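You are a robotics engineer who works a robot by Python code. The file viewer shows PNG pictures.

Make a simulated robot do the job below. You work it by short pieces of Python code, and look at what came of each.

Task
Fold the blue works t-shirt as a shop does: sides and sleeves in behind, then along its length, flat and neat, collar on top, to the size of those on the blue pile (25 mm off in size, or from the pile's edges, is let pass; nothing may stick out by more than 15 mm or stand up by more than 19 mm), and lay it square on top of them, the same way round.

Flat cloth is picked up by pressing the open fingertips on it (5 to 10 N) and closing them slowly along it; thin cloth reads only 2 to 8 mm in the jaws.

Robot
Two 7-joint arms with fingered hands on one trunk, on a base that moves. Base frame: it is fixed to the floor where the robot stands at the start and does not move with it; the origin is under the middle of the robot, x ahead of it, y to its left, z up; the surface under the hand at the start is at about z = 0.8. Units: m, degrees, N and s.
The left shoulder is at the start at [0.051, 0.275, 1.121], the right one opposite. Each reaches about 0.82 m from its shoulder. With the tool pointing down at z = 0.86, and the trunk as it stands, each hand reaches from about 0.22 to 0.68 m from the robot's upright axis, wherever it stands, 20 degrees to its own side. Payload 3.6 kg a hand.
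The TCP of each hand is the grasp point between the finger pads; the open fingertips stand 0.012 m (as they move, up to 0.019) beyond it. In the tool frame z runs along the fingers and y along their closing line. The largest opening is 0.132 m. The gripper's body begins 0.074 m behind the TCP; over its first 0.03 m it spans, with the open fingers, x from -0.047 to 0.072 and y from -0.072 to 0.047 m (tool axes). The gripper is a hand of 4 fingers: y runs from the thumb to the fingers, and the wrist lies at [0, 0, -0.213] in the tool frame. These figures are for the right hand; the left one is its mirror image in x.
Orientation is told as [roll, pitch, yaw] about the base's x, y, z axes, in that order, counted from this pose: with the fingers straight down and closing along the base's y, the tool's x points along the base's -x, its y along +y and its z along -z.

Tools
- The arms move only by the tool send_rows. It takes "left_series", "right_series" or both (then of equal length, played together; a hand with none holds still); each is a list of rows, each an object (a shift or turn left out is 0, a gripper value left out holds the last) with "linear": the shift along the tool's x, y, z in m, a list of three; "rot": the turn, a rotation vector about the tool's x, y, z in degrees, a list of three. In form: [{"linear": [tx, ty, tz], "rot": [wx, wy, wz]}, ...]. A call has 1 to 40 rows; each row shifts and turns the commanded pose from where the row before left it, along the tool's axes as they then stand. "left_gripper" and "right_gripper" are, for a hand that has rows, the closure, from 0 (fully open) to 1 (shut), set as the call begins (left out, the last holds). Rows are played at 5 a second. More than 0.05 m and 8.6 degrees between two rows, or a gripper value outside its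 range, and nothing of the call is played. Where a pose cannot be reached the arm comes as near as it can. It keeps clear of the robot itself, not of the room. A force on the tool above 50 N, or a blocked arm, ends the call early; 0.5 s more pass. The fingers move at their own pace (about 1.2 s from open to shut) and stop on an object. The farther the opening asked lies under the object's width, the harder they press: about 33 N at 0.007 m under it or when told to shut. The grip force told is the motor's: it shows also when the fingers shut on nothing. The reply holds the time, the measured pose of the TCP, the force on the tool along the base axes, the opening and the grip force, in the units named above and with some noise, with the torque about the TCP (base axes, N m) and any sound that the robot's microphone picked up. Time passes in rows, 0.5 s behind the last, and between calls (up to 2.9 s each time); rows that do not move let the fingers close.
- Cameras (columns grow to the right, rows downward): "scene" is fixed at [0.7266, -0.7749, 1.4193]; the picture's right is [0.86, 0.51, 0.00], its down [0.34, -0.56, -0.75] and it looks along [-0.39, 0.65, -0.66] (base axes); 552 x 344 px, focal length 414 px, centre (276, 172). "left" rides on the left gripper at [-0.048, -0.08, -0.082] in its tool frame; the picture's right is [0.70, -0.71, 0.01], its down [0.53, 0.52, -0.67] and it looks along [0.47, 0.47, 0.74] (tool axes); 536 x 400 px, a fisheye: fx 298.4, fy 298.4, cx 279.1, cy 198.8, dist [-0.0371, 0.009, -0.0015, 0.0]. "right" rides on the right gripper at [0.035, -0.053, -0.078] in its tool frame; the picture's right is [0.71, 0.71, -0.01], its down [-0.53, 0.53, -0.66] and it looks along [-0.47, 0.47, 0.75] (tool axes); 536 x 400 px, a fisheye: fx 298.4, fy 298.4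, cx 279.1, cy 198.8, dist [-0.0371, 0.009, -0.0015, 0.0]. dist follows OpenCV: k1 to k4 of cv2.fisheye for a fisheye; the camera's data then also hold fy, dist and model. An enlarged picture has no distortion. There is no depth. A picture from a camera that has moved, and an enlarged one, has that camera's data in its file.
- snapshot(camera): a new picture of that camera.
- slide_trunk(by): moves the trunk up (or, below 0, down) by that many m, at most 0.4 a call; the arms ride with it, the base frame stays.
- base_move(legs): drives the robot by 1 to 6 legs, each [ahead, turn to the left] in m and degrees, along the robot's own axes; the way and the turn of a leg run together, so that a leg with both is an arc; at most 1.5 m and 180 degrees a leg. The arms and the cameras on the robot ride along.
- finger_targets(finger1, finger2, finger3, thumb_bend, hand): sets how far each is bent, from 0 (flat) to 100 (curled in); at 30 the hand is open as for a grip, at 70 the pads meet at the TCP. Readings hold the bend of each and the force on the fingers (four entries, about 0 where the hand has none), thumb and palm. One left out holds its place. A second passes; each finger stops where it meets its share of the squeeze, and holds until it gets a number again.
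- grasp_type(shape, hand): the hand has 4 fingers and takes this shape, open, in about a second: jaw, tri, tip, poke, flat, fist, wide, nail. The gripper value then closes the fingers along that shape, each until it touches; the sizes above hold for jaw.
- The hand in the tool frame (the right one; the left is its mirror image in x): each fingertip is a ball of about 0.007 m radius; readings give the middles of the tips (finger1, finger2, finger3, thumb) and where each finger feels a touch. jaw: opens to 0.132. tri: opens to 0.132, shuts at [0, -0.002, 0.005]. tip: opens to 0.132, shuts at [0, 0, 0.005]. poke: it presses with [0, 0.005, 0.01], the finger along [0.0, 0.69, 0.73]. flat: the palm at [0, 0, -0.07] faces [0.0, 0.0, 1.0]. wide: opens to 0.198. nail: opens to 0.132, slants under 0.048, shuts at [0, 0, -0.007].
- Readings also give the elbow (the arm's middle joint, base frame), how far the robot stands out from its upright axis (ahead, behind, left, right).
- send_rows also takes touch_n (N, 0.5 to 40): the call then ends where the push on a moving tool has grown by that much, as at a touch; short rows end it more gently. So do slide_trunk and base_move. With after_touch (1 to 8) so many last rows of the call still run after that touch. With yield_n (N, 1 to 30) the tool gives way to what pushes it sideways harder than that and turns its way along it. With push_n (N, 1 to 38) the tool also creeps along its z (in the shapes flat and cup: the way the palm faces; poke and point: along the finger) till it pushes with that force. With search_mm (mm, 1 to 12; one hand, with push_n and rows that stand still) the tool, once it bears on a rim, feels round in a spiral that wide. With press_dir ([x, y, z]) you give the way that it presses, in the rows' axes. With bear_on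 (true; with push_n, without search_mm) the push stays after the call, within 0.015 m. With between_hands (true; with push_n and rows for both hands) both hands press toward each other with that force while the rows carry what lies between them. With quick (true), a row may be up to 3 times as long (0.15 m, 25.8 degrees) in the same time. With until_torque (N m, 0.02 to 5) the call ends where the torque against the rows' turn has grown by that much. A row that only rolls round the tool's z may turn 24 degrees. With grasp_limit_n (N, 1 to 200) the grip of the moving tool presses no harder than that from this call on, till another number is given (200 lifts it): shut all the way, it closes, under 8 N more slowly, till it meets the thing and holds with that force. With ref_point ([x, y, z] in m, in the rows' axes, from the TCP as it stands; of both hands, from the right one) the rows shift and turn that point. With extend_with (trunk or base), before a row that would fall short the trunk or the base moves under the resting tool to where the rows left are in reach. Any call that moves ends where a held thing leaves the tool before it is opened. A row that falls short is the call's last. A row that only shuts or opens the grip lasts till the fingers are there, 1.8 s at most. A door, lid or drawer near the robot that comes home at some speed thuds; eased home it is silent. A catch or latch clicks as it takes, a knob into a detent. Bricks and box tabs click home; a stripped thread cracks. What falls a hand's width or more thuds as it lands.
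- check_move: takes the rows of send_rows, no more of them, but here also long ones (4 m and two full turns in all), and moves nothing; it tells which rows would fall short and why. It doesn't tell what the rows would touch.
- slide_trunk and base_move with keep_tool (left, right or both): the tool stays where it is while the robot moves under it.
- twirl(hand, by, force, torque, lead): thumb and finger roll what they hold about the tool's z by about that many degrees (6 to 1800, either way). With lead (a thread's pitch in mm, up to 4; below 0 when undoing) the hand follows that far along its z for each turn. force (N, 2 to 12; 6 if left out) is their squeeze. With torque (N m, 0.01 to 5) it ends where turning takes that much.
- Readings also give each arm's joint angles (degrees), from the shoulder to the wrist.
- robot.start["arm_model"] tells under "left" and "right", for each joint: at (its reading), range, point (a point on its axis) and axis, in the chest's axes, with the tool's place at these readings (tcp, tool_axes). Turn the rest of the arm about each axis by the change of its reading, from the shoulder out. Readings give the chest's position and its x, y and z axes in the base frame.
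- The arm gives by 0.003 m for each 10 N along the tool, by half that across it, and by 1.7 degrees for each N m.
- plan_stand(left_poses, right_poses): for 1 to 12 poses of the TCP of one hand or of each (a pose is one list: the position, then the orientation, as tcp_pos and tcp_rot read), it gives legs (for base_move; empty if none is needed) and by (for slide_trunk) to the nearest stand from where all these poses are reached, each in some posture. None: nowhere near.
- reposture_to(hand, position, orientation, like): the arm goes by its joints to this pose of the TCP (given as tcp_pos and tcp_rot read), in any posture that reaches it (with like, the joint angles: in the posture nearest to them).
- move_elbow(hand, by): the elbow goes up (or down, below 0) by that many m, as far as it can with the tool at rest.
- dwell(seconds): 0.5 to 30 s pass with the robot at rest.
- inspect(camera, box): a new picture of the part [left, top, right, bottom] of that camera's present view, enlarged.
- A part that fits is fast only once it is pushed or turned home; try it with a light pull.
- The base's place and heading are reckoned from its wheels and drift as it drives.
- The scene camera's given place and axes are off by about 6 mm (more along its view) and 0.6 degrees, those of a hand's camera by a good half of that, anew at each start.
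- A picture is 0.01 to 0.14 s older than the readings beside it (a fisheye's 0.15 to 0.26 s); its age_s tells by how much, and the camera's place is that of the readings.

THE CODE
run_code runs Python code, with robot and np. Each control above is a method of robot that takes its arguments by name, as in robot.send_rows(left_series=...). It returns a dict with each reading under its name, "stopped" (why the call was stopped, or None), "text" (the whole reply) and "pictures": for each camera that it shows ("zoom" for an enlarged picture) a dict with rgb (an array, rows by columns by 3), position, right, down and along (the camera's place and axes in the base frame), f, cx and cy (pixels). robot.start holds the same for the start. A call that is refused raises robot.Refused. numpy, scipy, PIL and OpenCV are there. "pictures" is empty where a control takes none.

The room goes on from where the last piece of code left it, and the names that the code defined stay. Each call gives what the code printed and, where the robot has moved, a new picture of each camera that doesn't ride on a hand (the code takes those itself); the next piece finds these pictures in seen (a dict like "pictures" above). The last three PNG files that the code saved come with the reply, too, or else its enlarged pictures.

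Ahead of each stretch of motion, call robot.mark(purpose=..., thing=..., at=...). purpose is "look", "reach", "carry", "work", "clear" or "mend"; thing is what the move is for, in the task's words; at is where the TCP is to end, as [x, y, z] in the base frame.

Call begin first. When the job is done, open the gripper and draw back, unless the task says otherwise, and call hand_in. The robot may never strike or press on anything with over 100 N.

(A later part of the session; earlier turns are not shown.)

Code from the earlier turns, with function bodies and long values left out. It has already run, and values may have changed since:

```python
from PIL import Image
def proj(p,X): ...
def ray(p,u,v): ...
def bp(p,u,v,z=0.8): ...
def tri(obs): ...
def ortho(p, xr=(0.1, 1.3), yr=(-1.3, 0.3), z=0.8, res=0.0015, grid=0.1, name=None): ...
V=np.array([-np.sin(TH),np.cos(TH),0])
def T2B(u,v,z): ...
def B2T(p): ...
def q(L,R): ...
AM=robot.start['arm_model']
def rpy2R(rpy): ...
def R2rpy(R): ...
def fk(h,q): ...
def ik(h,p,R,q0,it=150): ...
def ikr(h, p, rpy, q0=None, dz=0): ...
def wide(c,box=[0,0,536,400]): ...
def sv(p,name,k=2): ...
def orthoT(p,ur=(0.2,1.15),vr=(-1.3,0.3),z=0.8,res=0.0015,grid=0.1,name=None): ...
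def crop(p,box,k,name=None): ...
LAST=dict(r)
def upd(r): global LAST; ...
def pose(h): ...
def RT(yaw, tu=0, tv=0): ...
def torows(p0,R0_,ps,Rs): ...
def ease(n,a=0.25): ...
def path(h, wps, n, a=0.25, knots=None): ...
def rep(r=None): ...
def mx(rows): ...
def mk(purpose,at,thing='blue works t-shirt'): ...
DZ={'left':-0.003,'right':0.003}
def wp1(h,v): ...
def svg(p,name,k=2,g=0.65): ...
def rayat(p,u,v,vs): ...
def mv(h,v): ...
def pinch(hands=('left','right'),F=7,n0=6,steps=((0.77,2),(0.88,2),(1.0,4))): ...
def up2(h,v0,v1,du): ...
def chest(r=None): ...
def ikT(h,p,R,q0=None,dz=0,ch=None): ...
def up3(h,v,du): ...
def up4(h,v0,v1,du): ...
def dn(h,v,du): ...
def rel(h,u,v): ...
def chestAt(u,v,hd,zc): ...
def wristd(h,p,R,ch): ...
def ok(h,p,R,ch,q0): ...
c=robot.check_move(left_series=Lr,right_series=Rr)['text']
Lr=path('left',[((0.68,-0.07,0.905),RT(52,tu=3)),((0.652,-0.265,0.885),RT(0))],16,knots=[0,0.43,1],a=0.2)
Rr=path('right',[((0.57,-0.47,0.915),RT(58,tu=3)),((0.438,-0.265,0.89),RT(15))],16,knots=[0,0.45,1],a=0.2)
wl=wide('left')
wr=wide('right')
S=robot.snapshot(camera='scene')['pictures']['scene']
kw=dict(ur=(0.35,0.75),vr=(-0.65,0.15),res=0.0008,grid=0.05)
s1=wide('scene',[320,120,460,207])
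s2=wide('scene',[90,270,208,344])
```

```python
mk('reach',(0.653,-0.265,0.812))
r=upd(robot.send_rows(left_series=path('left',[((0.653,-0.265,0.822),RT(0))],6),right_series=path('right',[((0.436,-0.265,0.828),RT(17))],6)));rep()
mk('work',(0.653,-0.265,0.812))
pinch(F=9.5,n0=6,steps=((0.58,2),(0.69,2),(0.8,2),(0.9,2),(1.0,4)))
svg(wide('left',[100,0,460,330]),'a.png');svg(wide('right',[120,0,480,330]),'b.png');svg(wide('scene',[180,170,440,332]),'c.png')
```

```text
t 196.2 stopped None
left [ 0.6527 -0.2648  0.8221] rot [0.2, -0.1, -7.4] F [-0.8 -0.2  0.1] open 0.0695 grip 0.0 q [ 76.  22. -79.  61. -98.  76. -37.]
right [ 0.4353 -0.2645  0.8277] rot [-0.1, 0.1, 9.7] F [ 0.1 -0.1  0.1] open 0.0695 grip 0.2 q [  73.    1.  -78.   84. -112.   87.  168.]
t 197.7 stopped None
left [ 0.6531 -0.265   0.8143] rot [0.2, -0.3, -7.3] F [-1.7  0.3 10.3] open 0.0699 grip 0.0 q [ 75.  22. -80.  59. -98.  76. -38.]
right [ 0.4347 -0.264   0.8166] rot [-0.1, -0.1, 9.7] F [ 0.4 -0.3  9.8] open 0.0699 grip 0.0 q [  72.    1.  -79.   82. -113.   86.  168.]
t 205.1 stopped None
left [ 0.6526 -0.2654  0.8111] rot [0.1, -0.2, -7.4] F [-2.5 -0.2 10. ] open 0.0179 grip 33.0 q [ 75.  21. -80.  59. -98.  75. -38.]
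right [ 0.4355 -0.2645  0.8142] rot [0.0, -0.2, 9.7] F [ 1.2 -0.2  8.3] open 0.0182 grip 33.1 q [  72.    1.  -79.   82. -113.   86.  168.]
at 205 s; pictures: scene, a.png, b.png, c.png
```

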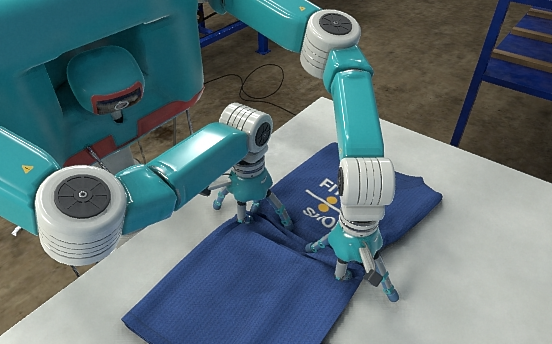

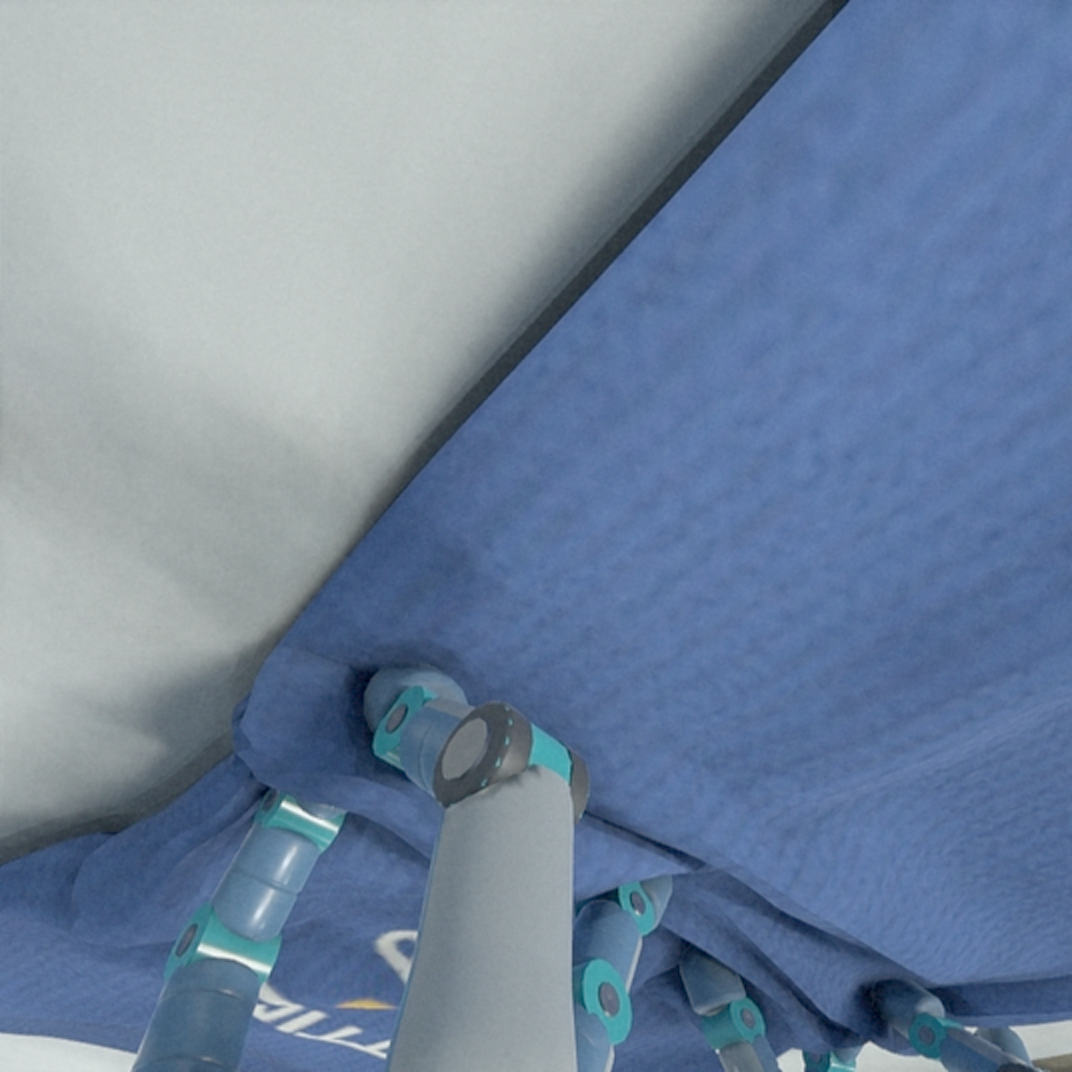

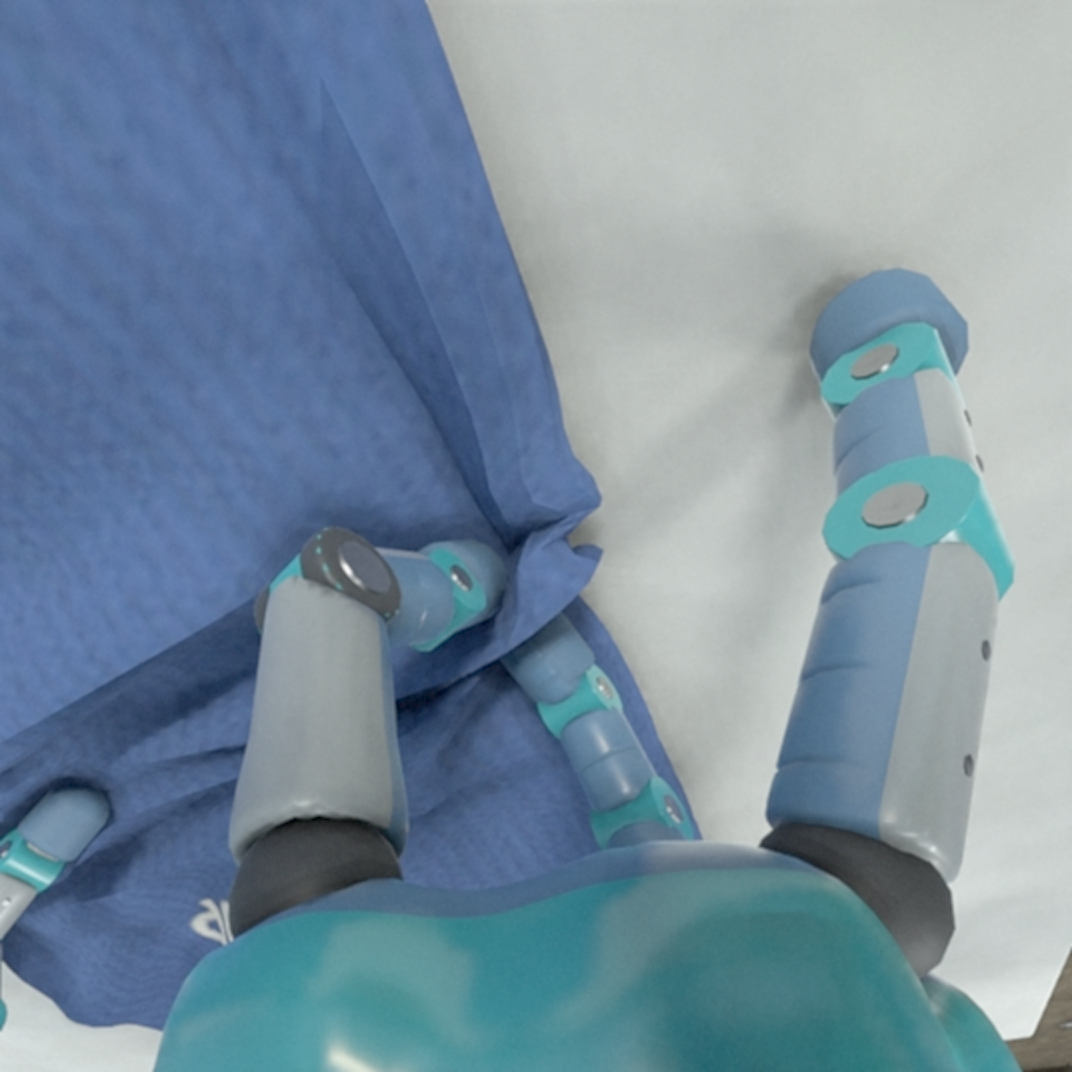

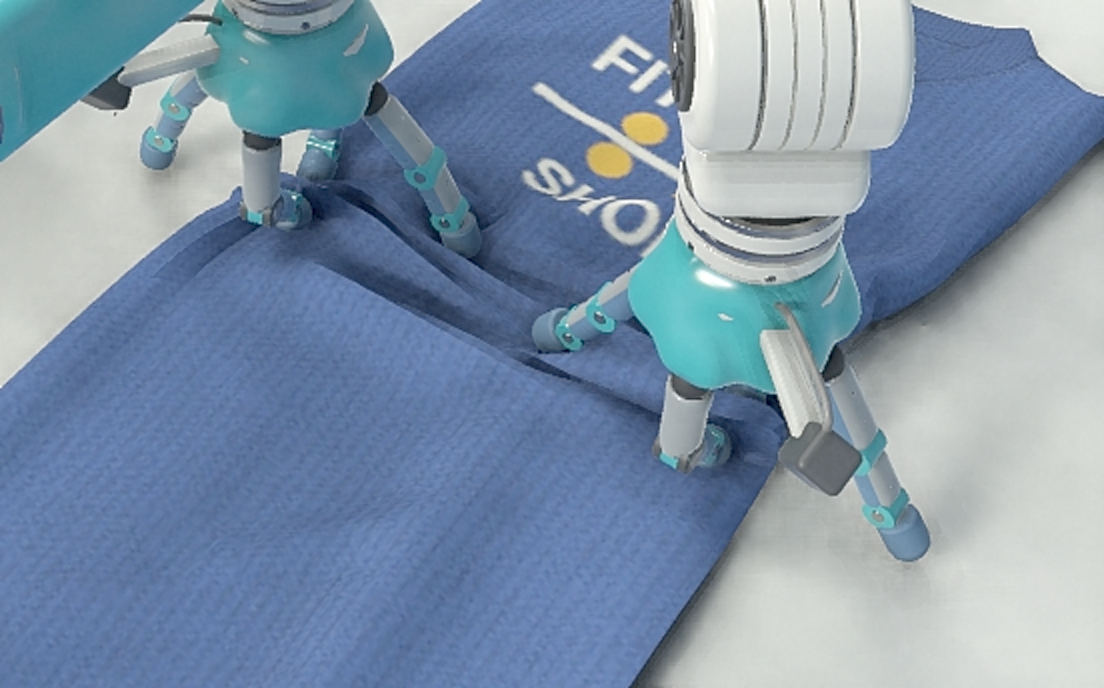

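```python
mk('work',(0.655,-0.265,1.2))
r=upd(robot.send_rows(left_series=path('left',[((0.656,-0.265,0.902),RT(0))],8),right_series=path('right',[((0.432,-0.265,0.907),RT(17))],8)));rep()
svg(wide('left',[60,0,460,360]),'a.png');svg(wide('right',[120,0,480,330]),'b.png');svg(wide('scene',[150,140,470,340]),'c.png')
```

```text
t 207.6 stopped None
left [ 0.6563 -0.2644  0.8969] rot [-0.1, 0.3, -7.3] F [-1.4  0.4 -0.5] open 0.0179 grip 33.2 q [ 82.  27. -76.  66. -93.  83. -36.]
right [ 0.4326 -0.2649  0.9037] rot [0.0, 0.1, 9.7] F [ 0.9 -0.1 -0.6] open 0.0182 grip 33.1 q [  79.    3.  -71.   90. -106.   94.  172.]
at 208 s; pictures: scene, a.png, b.png, c.png
```

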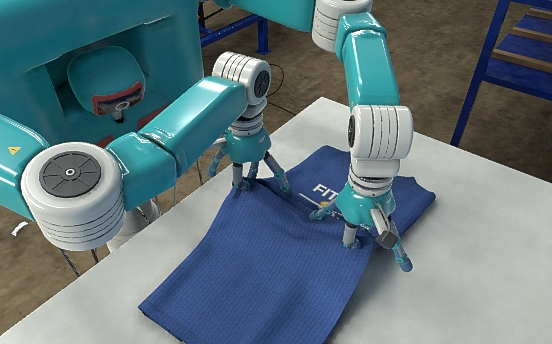

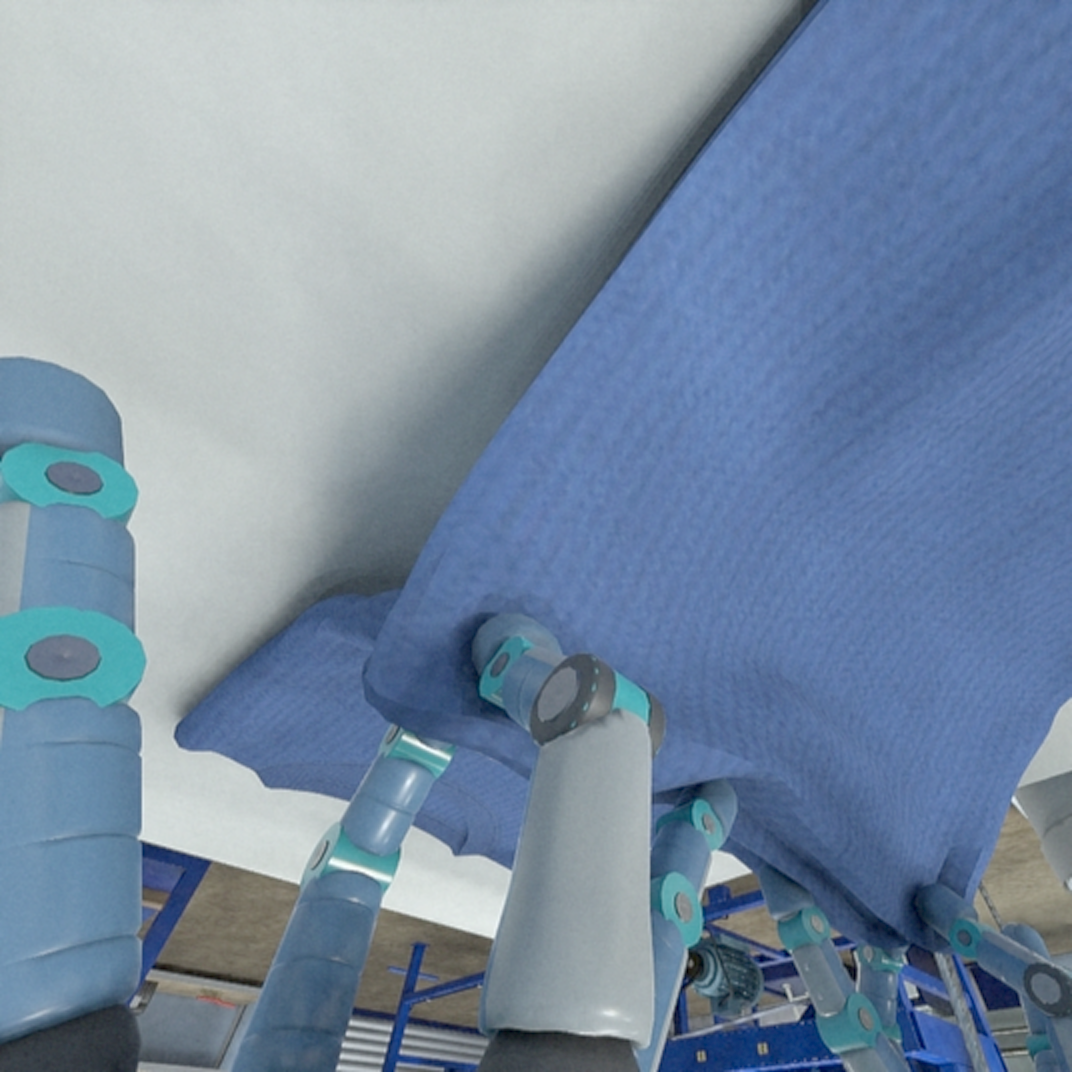

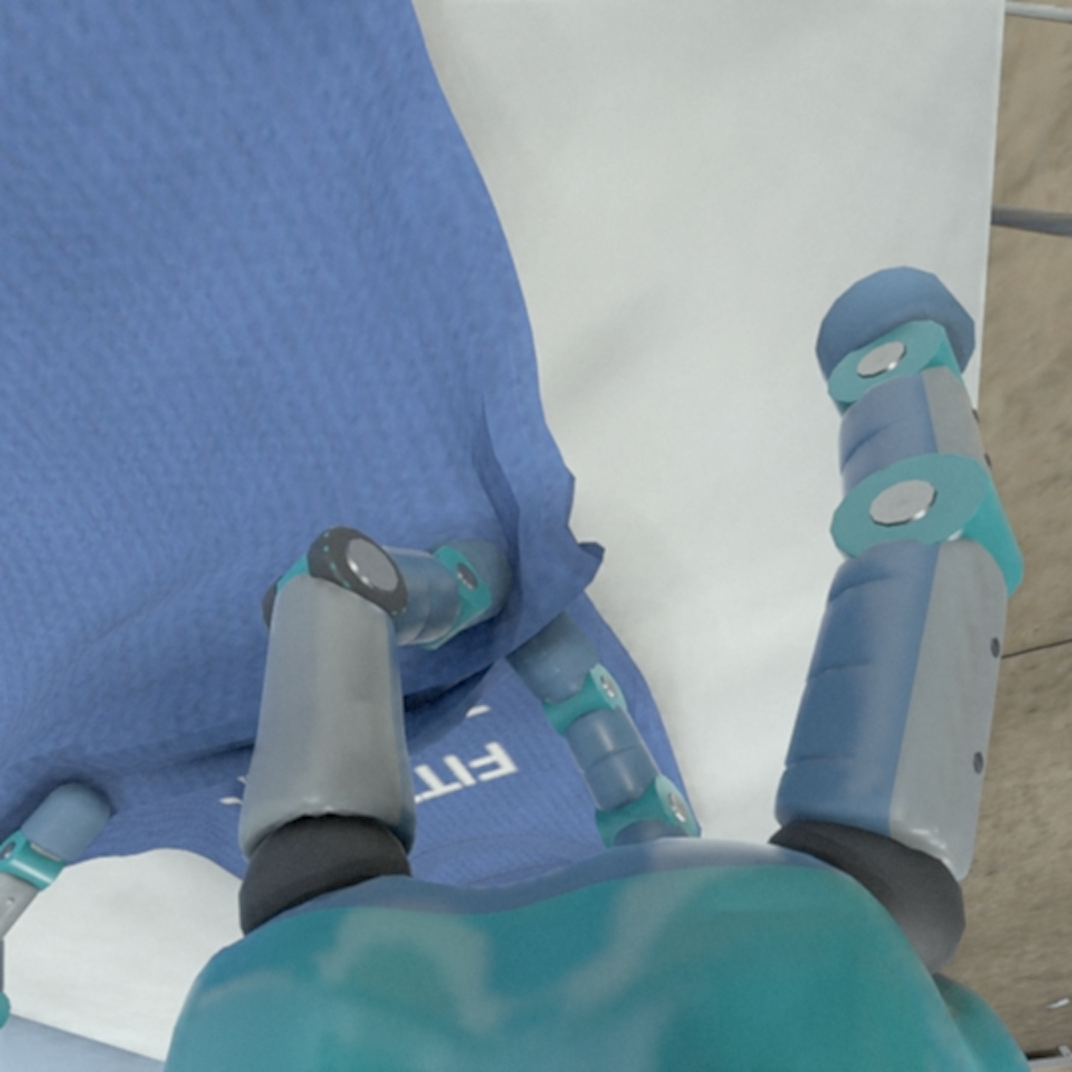

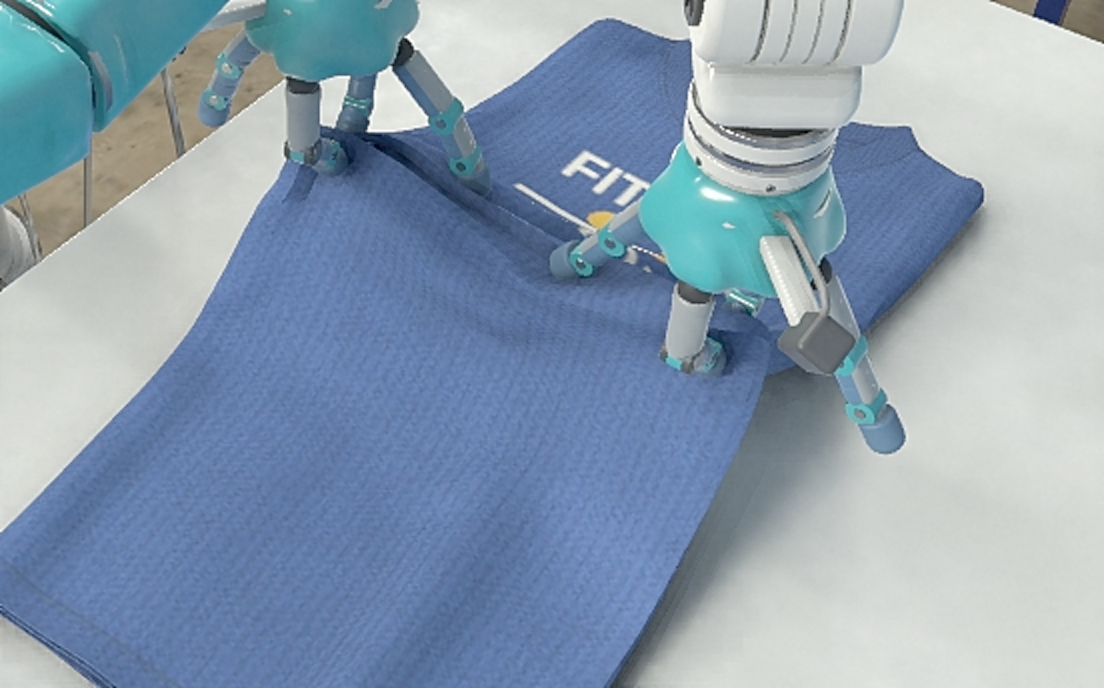

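```python
rep()
```

```text
t 207.6 stopped None
left [ 0.6563 -0.2644  0.8969] rot [-0.1, 0.3, -7.3] F [-1.4  0.4 -0.5] open 0.0179 grip 33.2 q [ 82.  27. -76.  66. -93.  83. -36.]
right [ 0.4326 -0.2649  0.9037] rot [0.0, 0.1, 9.7] F [ 0.9 -0.1 -0.6] open 0.0182 grip 33.1 q [  79.    3.  -71.   90. -106.   94.  172.]
at 208 s; pictures: none, as the robot has not moved
```

```python
s=robot.snapshot(camera='scene')['pictures']['scene'];sv(s,'a.png')
svg(wide('left'),'b.png');svg(wide('right'),'c.png')
print(LAST.keys())
print({k:LAST[k] for k in LAST if 'base' in k or 'chest' in k or 'stand' in k})
for h in ('left','right'): print(h,AM[h]['range'])
```

```text
dict_keys(['stopped', 'text', 't', 'left_tcp_pos', 'left_tcp_rot', 'left_ft_force', 'left_torque', 'left_opening', 'left_grip_force', 'left_shape', 'left_bend', 'left_finger forces', 'left_fingertips', 'left_joint angles', 'left_elbow', 'right_tcp_pos', 'right_tcp_rot', 'right_ft_force', 'right_torque', 'right_opening', 'right_grip_force', 'right_shape', 'right_bend', 'right_finger forces', 'right_fingertips', 'right_joint angles', 'right_elbow', "left joints allow a turn about the tool's z of", "right joints allow a turn about the tool's z of", 'trunk travel left (down, up)', 'robot x, y, heading', 'stands out', 'chest position', 'chest axes', 'pictures'])
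{'stands out': [0.64, 0.25, 0.38, 0.35], 'chest position': [0.0727, -0.3706, 1.1689], 'chest axes': [[0.9917, -0.1264, -0.0231], [0.1265, 0.992, 0.0], [0.0229, -0.0029, 0.9997]]}
left [[-66.0, 170.0], [-23.0, 147.0], [-147.0, 147.0], [2.0, 144.0], [-164.0, 164.0], [-115.0, 115.0], [-172.0, 172.0]]
right [[-66.0, 170.0], [-23.0, 147.0], [-147.0, 147.0], [2.0, 144.0], [-164.0, 164.0], [-115.0, 115.0], [-172.0, 172.0]]
at 208 s; pictures: a.png, b.png, c.png
```

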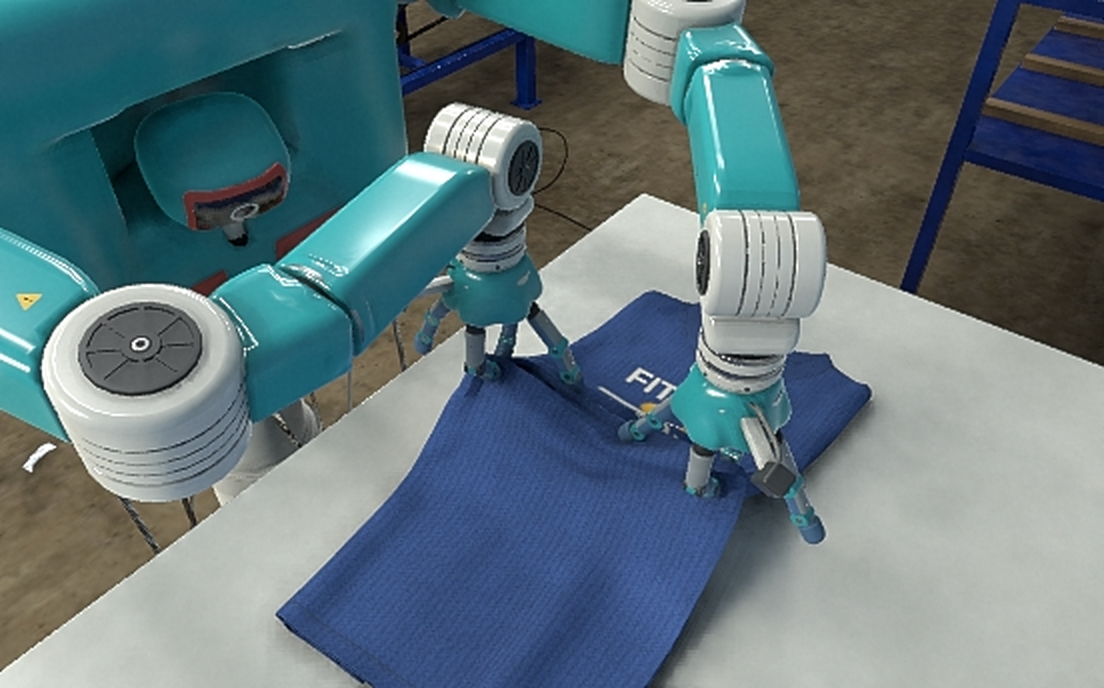

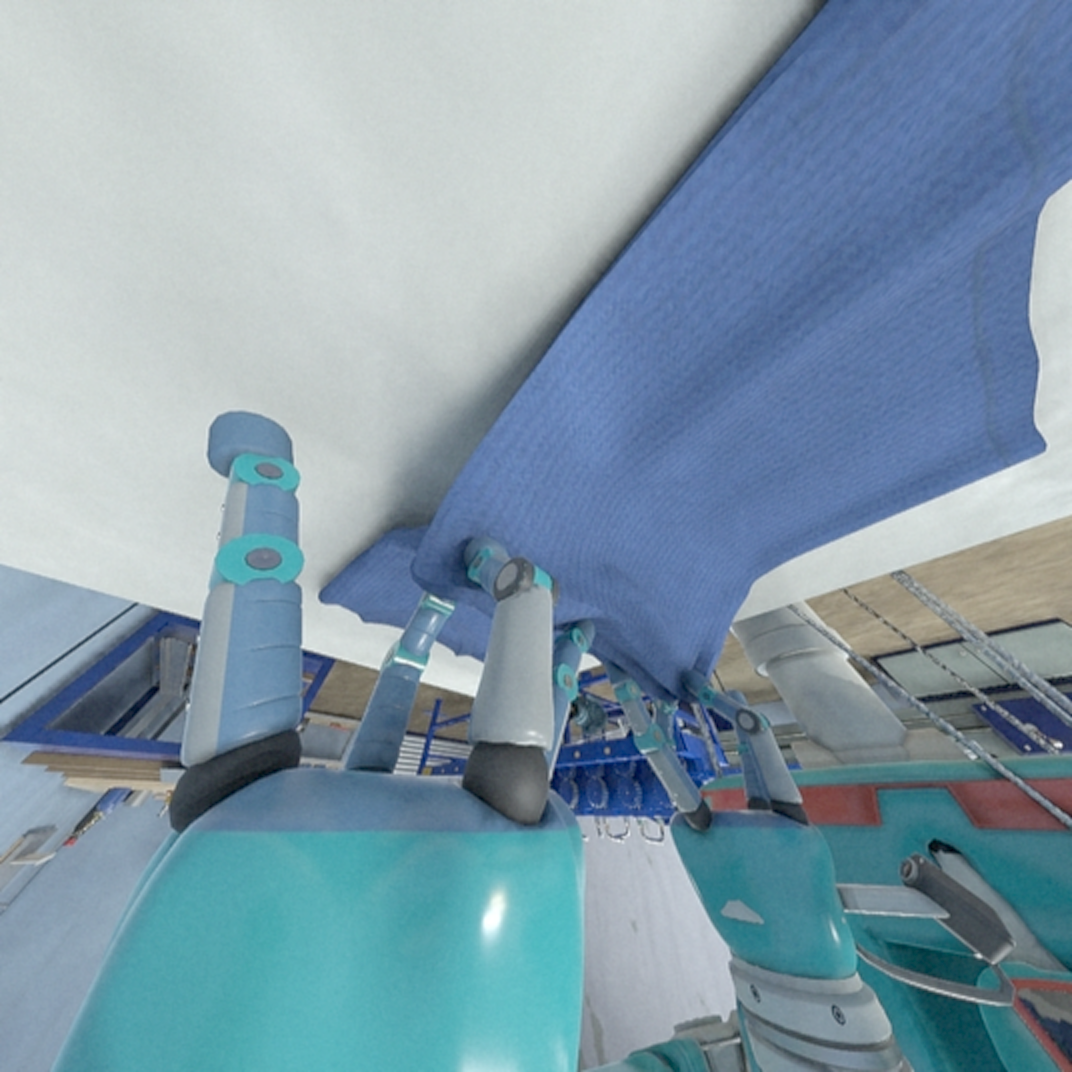

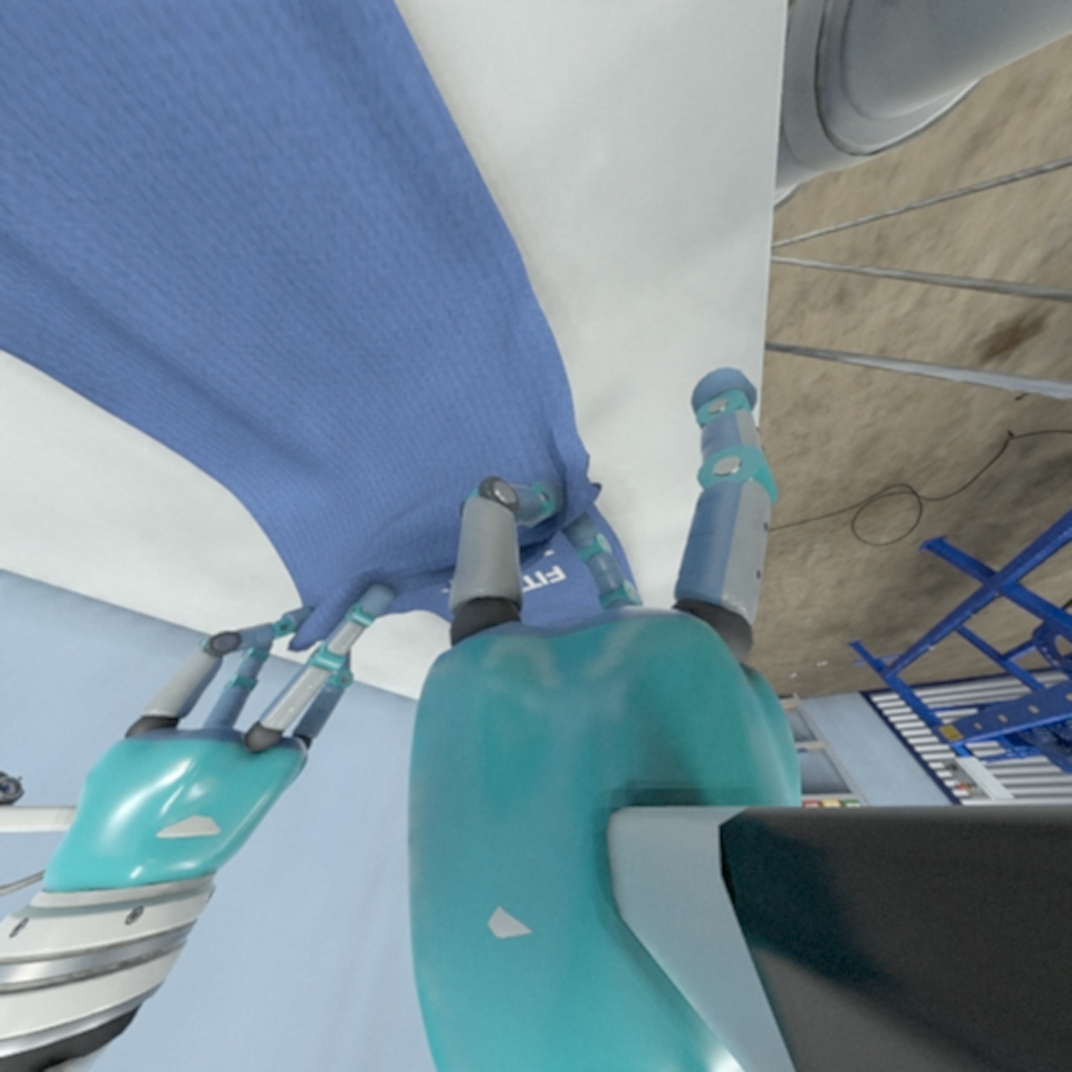

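```python
print(chest(), [B2T(chest()[0]+chest()[1]@np.array(AM[h]['point'][1])).round(3) for h in ('left','right')])
def linepose(cu,cv,z,ang,tu=0,tv=0,sep=0.224):
    a=np.radians(ang);d=np.array([np.cos(a),np.sin(a)])*sep/2
    return {'left':((cu+d[0],cv+d[1],z+DZ['left']),RT(ang,tu,tv)),'right':((cu-d[0],cv-d[1],z+DZ['right']),RT(ang+17,tu,tv))}
ch=chestAt(0.111,-0.358,0,1.25)
q={h:LAST[h+'_joint angles'] for h in ('left','right')}
for (cu,cv,z,ang,tu) in [(0.545,-0.265,0.98,0,0),(0.545,-0.265,1.06,0,0),(0.545,-0.265,1.14,0,3),(0.545,-0.265,1.20,5,6),(0.545,-0.29,1.23,30,8),(0.545,-0.33,1.23,60,8),(0.545,-0.358,1.23,90,8),(0.55,-0.39,1.23,120,8),(0.56,-0.42,1.23,150,8),(0.58,-0.45,1.23,165,8)]:
    L=linepose(cu,cv,z,ang,tu);out=[]
    for h in ('left','right'):
        r_=ikT(h,*L[h],q0=q[h],ch=ch);q[h]=r_[0];out.append(r_)
    print(z,ang,out)
```

```text
(array([ 0.0727, -0.3706,  1.1689]), array([[ 0.9917,  0.1265,  0.0229],
       [-0.1264,  0.992 , -0.0029],
       [-0.0231,  0.    ,  0.9997]])) [array([ 0.158, -0.083,  1.193]), array([ 0.155, -0.638,  1.179])]
0.98 0 [(array([ 88.,  27., -91.,  65., -81.,  74., -36.]), 0.0, 0.0, array([ 0.47, -0.06,  1.26])), (array([ 123.,    1., -114.,   89.,  -53.,   45.,  162.]), 0.0, 0.0, array([ 0.41, -0.48,  1.39]))]
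1.06 0 [(array([ 97.,  30., -92.,  67., -73.,  78., -37.]), 0.0, 0.0, array([ 0.47, -0.05,  1.32])), (array([ 141.,    3., -119.,   91.,  -26.,   44.,  144.]), 0.0, 0.0, array([ 0.35, -0.47,  1.46]))]
1.14 0 [(array([106.,  34., -93.,  69., -69.,  81., -36.]), 0.0, 0.0, array([ 0.45, -0.05,  1.37])), (array([ 145.,   11., -113.,   91.,  -30.,   54.,  148.]), 0.0, 0.0, array([ 0.34, -0.5 ,  1.5 ]))]
1.2 5 [(array([112.,  37., -93.,  70., -66.,  84., -32.]), 0.0, 0.0, array([ 0.44, -0.04,  1.41])), (array([ 145.,   18., -105.,   92.,  -38.,   63.,  148.]), 0.0, 0.0, array([ 0.34, -0.53,  1.52]))]
1.23 30 [(array([115.,  43., -93.,  77., -66.,  84.,  -6.]), 0.0, 0.0, array([ 0.42, -0.02,  1.43])), (array([134.,  34., -92., 102., -54.,  74., 131.]), 0.0, 0.0, array([ 0.38, -0.63,  1.5 ]))]
1.23 60 [(array([117.,  48., -91.,  89., -66.,  83.,  32.]), 0.0, 0.0, array([0.41, 0.01, 1.44])), (array([124.,  47., -88., 108., -62.,  80.,  96.]), 0.0, 0.0, array([ 0.39, -0.71,  1.47]))]
1.23 90 [(array([119.,  51., -89., 101., -65.,  82.,  72.]), 0.0, 0.0, array([0.4 , 0.02, 1.45])), (array([119.,  51., -89., 101., -65.,  83.,  54.]), 0.0, 0.0, array([ 0.4 , -0.73,  1.45]))]
1.23 120 [(array([124.,  46., -90., 107., -62.,  79., 112.]), 0.0, 0.0, array([ 0.39, -0.01,  1.47])), (array([117.,  48., -92.,  87., -66.,  84.,  13.]), 0.0, 0.0, array([ 0.41, -0.72,  1.44]))]
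1.23 150 [(array([137.,  34., -99., 101., -51.,  69., 143.]), 0.0, 0.0, array([ 0.36, -0.09,  1.51])), (array([116.,  40., -93.,  71., -65.,  86., -26.]), 0.0, 0.0, array([ 0.43, -0.68,  1.43]))]
1.23 165 [(array([ 144.,   22., -107.,   89.,  -39.,   66.,  150.]), 0.0, 0.0, array([ 0.34, -0.16,  1.52])), (array([114.,  35., -94.,  59., -65.,  87., -47.]), 0.0, 0.0, array([ 0.44, -0.66,  1.41]))]
at 208 s; pictures: none, as the robot has not moved
```

```python
mk('carry',(0.657,-0.265,1.2))
r=upd(robot.slide_trunk(by=0.08));rep(r);print(chest()[0])
L=linepose(0.5445,-0.265,1.13,0,2)
rl=path('left',[L['left']],12);rr=path('right',[L['right']],12)
c=robot.check_move(left_series=rl,right_series=rr);print(c['text'],mx(rl),mx(rr))
if c['text'].startswith('every'):
    r=upd(robot.send_rows(left_series=rl,right_series=rr));rep(r)
    svg(wide('left'),'b.png');svg(wide('right'),'c.png')
```

```text
t 209.2 stopped None
left [ 0.6562 -0.2642  0.9747] rot [-0.1, 0.4, -7.3] F [-1.   0.2 -1.1] open 0.0179 grip 33.5 q [ 82.  26. -79.  64. -91.  81. -36.]
right [ 0.4332 -0.2652  0.9823] rot [0.0, 0.2, 9.6] F [ 0.7 -0.  -0.8] open 0.0182 grip 33.2 q [  82.    4.  -75.   89. -101.   90.  172.]
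[ 0.0701 -0.3703  1.2494]
every row is in reach
left fingertips at the last pose, as now bent (base frame): [[0.7, -0.355, 1.131], [0.619, -0.334, 1.128], [0.535, -0.335, 1.125], [0.617, -0.351, 1.128]]
right fingertips at the last pose, as now bent (base frame): [[0.322, -0.331, 1.127], [0.394, -0.309, 1.133], [0.47, -0.304, 1.132], [0.397, -0.327, 1.132]] (np.float64(0.017), np.float64(0.3)) (np.float64(0.017), np.float64(0.2))
t 212.5 stopped None
left [ 0.6561 -0.2648  1.1283] rot [0.1, -1.9, -7.0] F [-0.9  0.2 -0.9] open 0.0179 grip 33.3 q [ 95.  32. -74.  68. -84.  93. -34.]
right [ 0.4336 -0.2646  1.1337] rot [-0.5, -1.7, 10.4] F [ 0.3 -0.1 -0.8] open 0.0182 grip 32.8 q [  86.    0.  -49.   90. -102.  115.  172.]
at 214 s; pictures: scene, b.png, c.png
```

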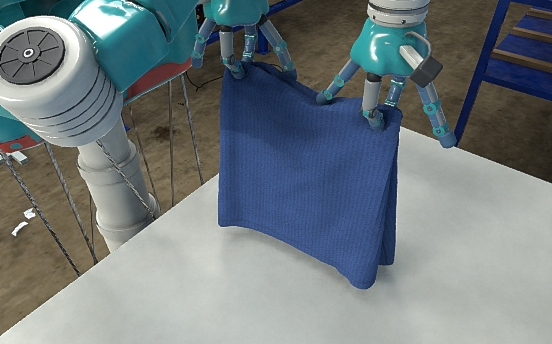

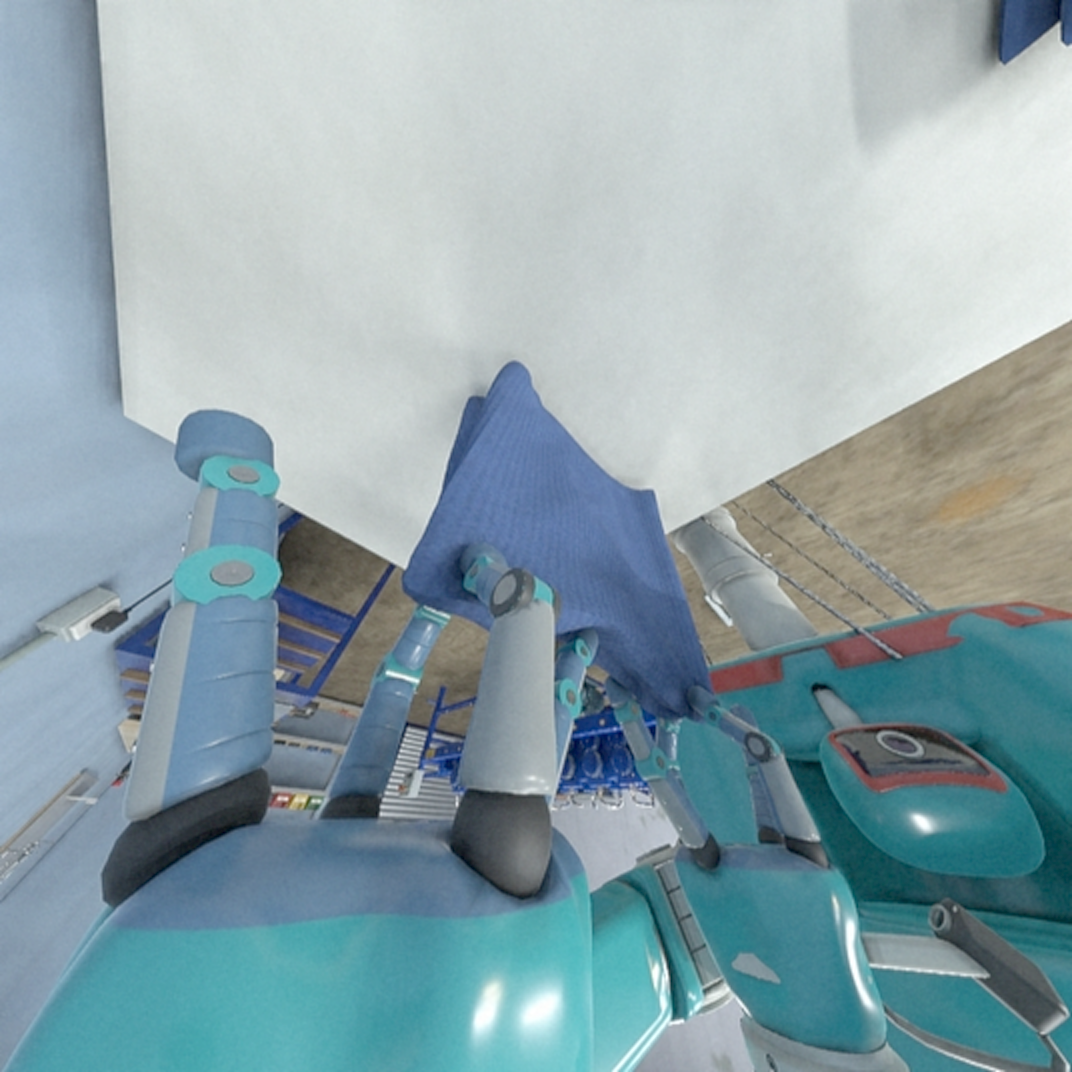

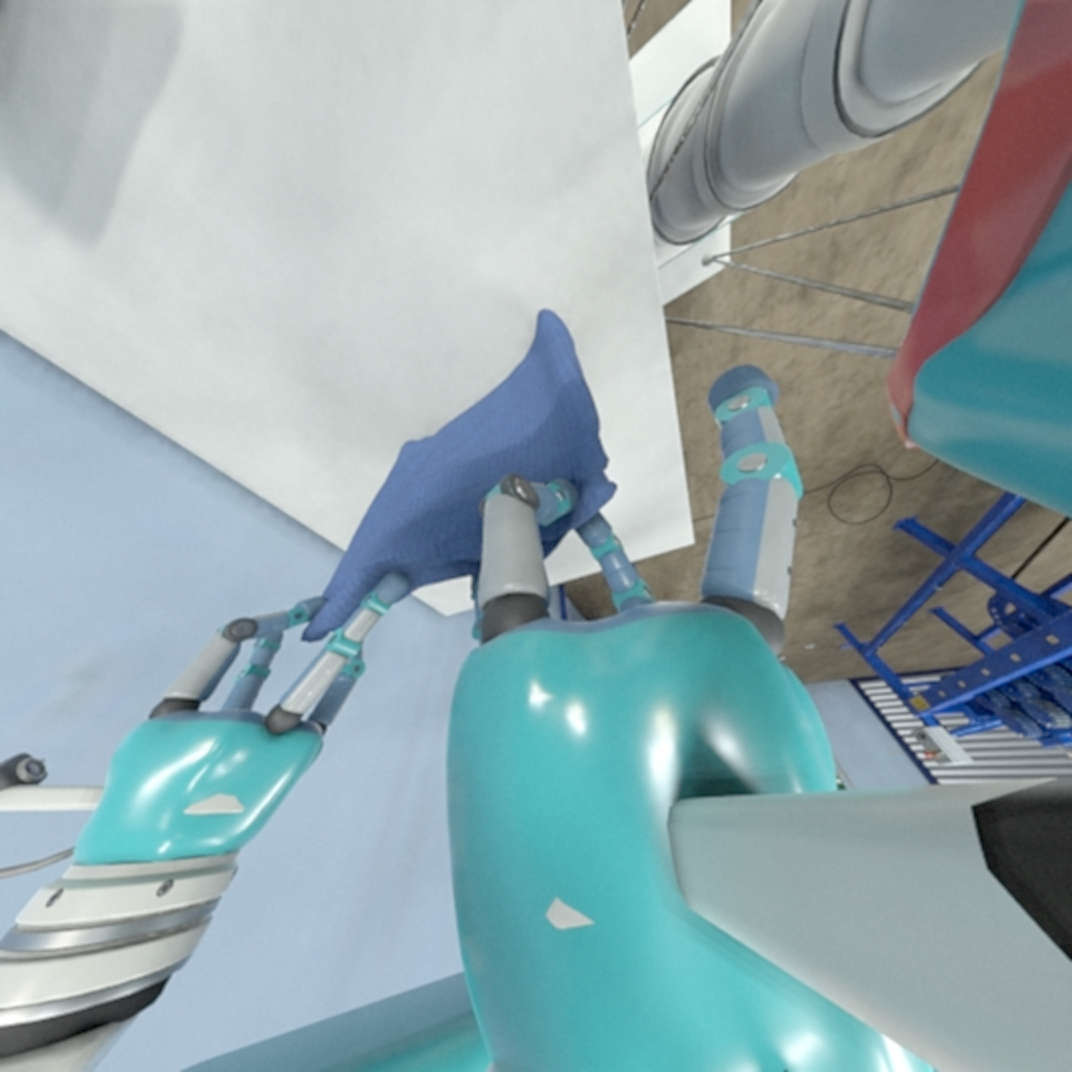

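```python
z=wide('scene',[190,30,450,320]);svg(z,'a.png',k=2)
s=seen['scene']
# points on plane v=-0.265 (approx)
def bpv(p,px,py,v):
    o=np.array(p['position']);d=ray(p,px,py)
    d=d[1] if isinstance(d,tuple) else d
    t=(v-o@V)/(d@V);return B2T(o+t*d).round(3)
for px in [(219,226),(366,289),(376,283),(394,264),(401,110),(221,70),(300,255)]: print(px,[bpv(s,*px,v) for v in (-0.25,-0.28,-0.30)])
```

```text
(219, 226) [array([ 0.314, -0.25 ,  0.686]), array([ 0.349, -0.28 ,  0.737]), array([ 0.373, -0.3  ,  0.771])]
(366, 289) [array([ 0.687, -0.25 ,  0.778]), array([ 0.696, -0.28 ,  0.823]), array([ 0.702, -0.3  ,  0.853])]
(376, 283) [array([ 0.701, -0.25 ,  0.81 ]), array([ 0.709, -0.28 ,  0.852]), array([ 0.715, -0.3  ,  0.881])]
(394, 264) [array([ 0.72 , -0.25 ,  0.879]), array([ 0.727, -0.28 ,  0.917]), array([ 0.732, -0.3  ,  0.943])]
(401, 110) [array([ 0.675, -0.25 ,  1.148]), array([ 0.685, -0.28 ,  1.167]), array([ 0.692, -0.3  ,  1.179])]
(221, 70) [array([ 0.371, -0.25 ,  1.104]), array([ 0.402, -0.28 ,  1.126]), array([ 0.423, -0.3  ,  1.14 ])]
(300, 255) [array([ 0.544, -0.25 ,  0.76 ]), array([ 0.563, -0.28 ,  0.807]), array([ 0.576, -0.3  ,  0.838])]
at 214 s; pictures: a.png
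```

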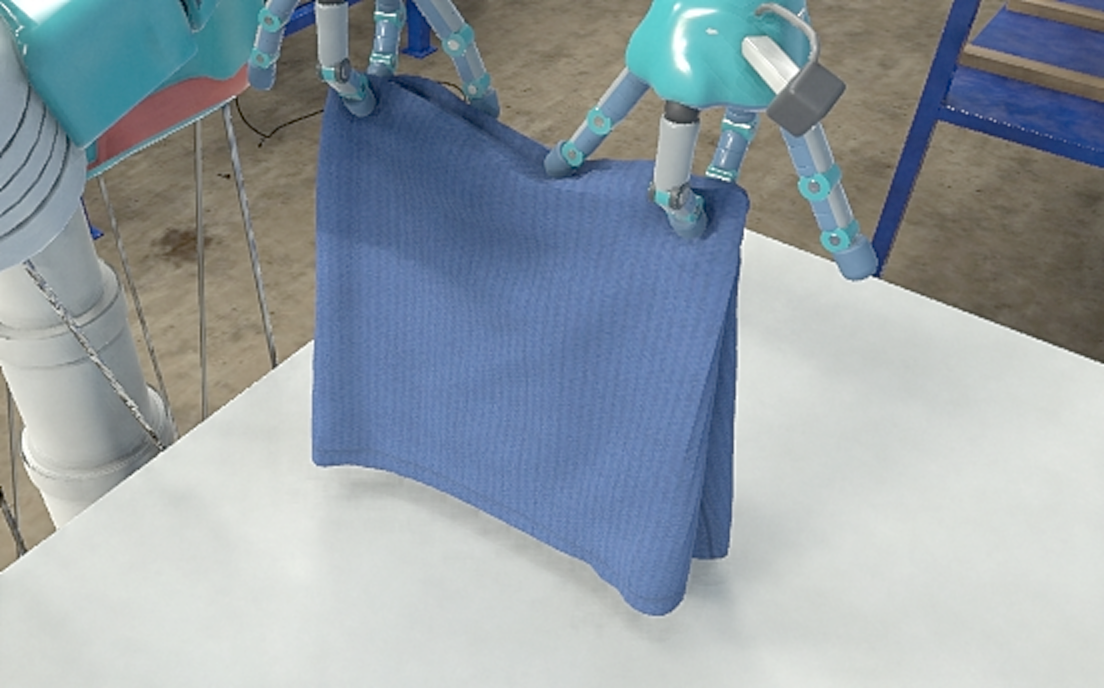

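```python
pl=wide('left');pr=wide('right');ps=robot.snapshot(camera='scene')['pictures']['scene']
fl=robot.snapshot(camera='left')['pictures']['left'];fr=robot.snapshot(camera='right')['pictures']['right']
svg(fl,'a.png');svg(fr,'b.png');svg(ps,'c.png')
print(pl['rgb'].shape,LAST['robot x, y, heading'],LAST['stands out'])
```

```text
(536, 536, 3) [0.065, -0.3689, -7.3] [0.64, 0.25, 0.38, 0.36]
at 214 s; pictures: a.png, b.png, c.png
```

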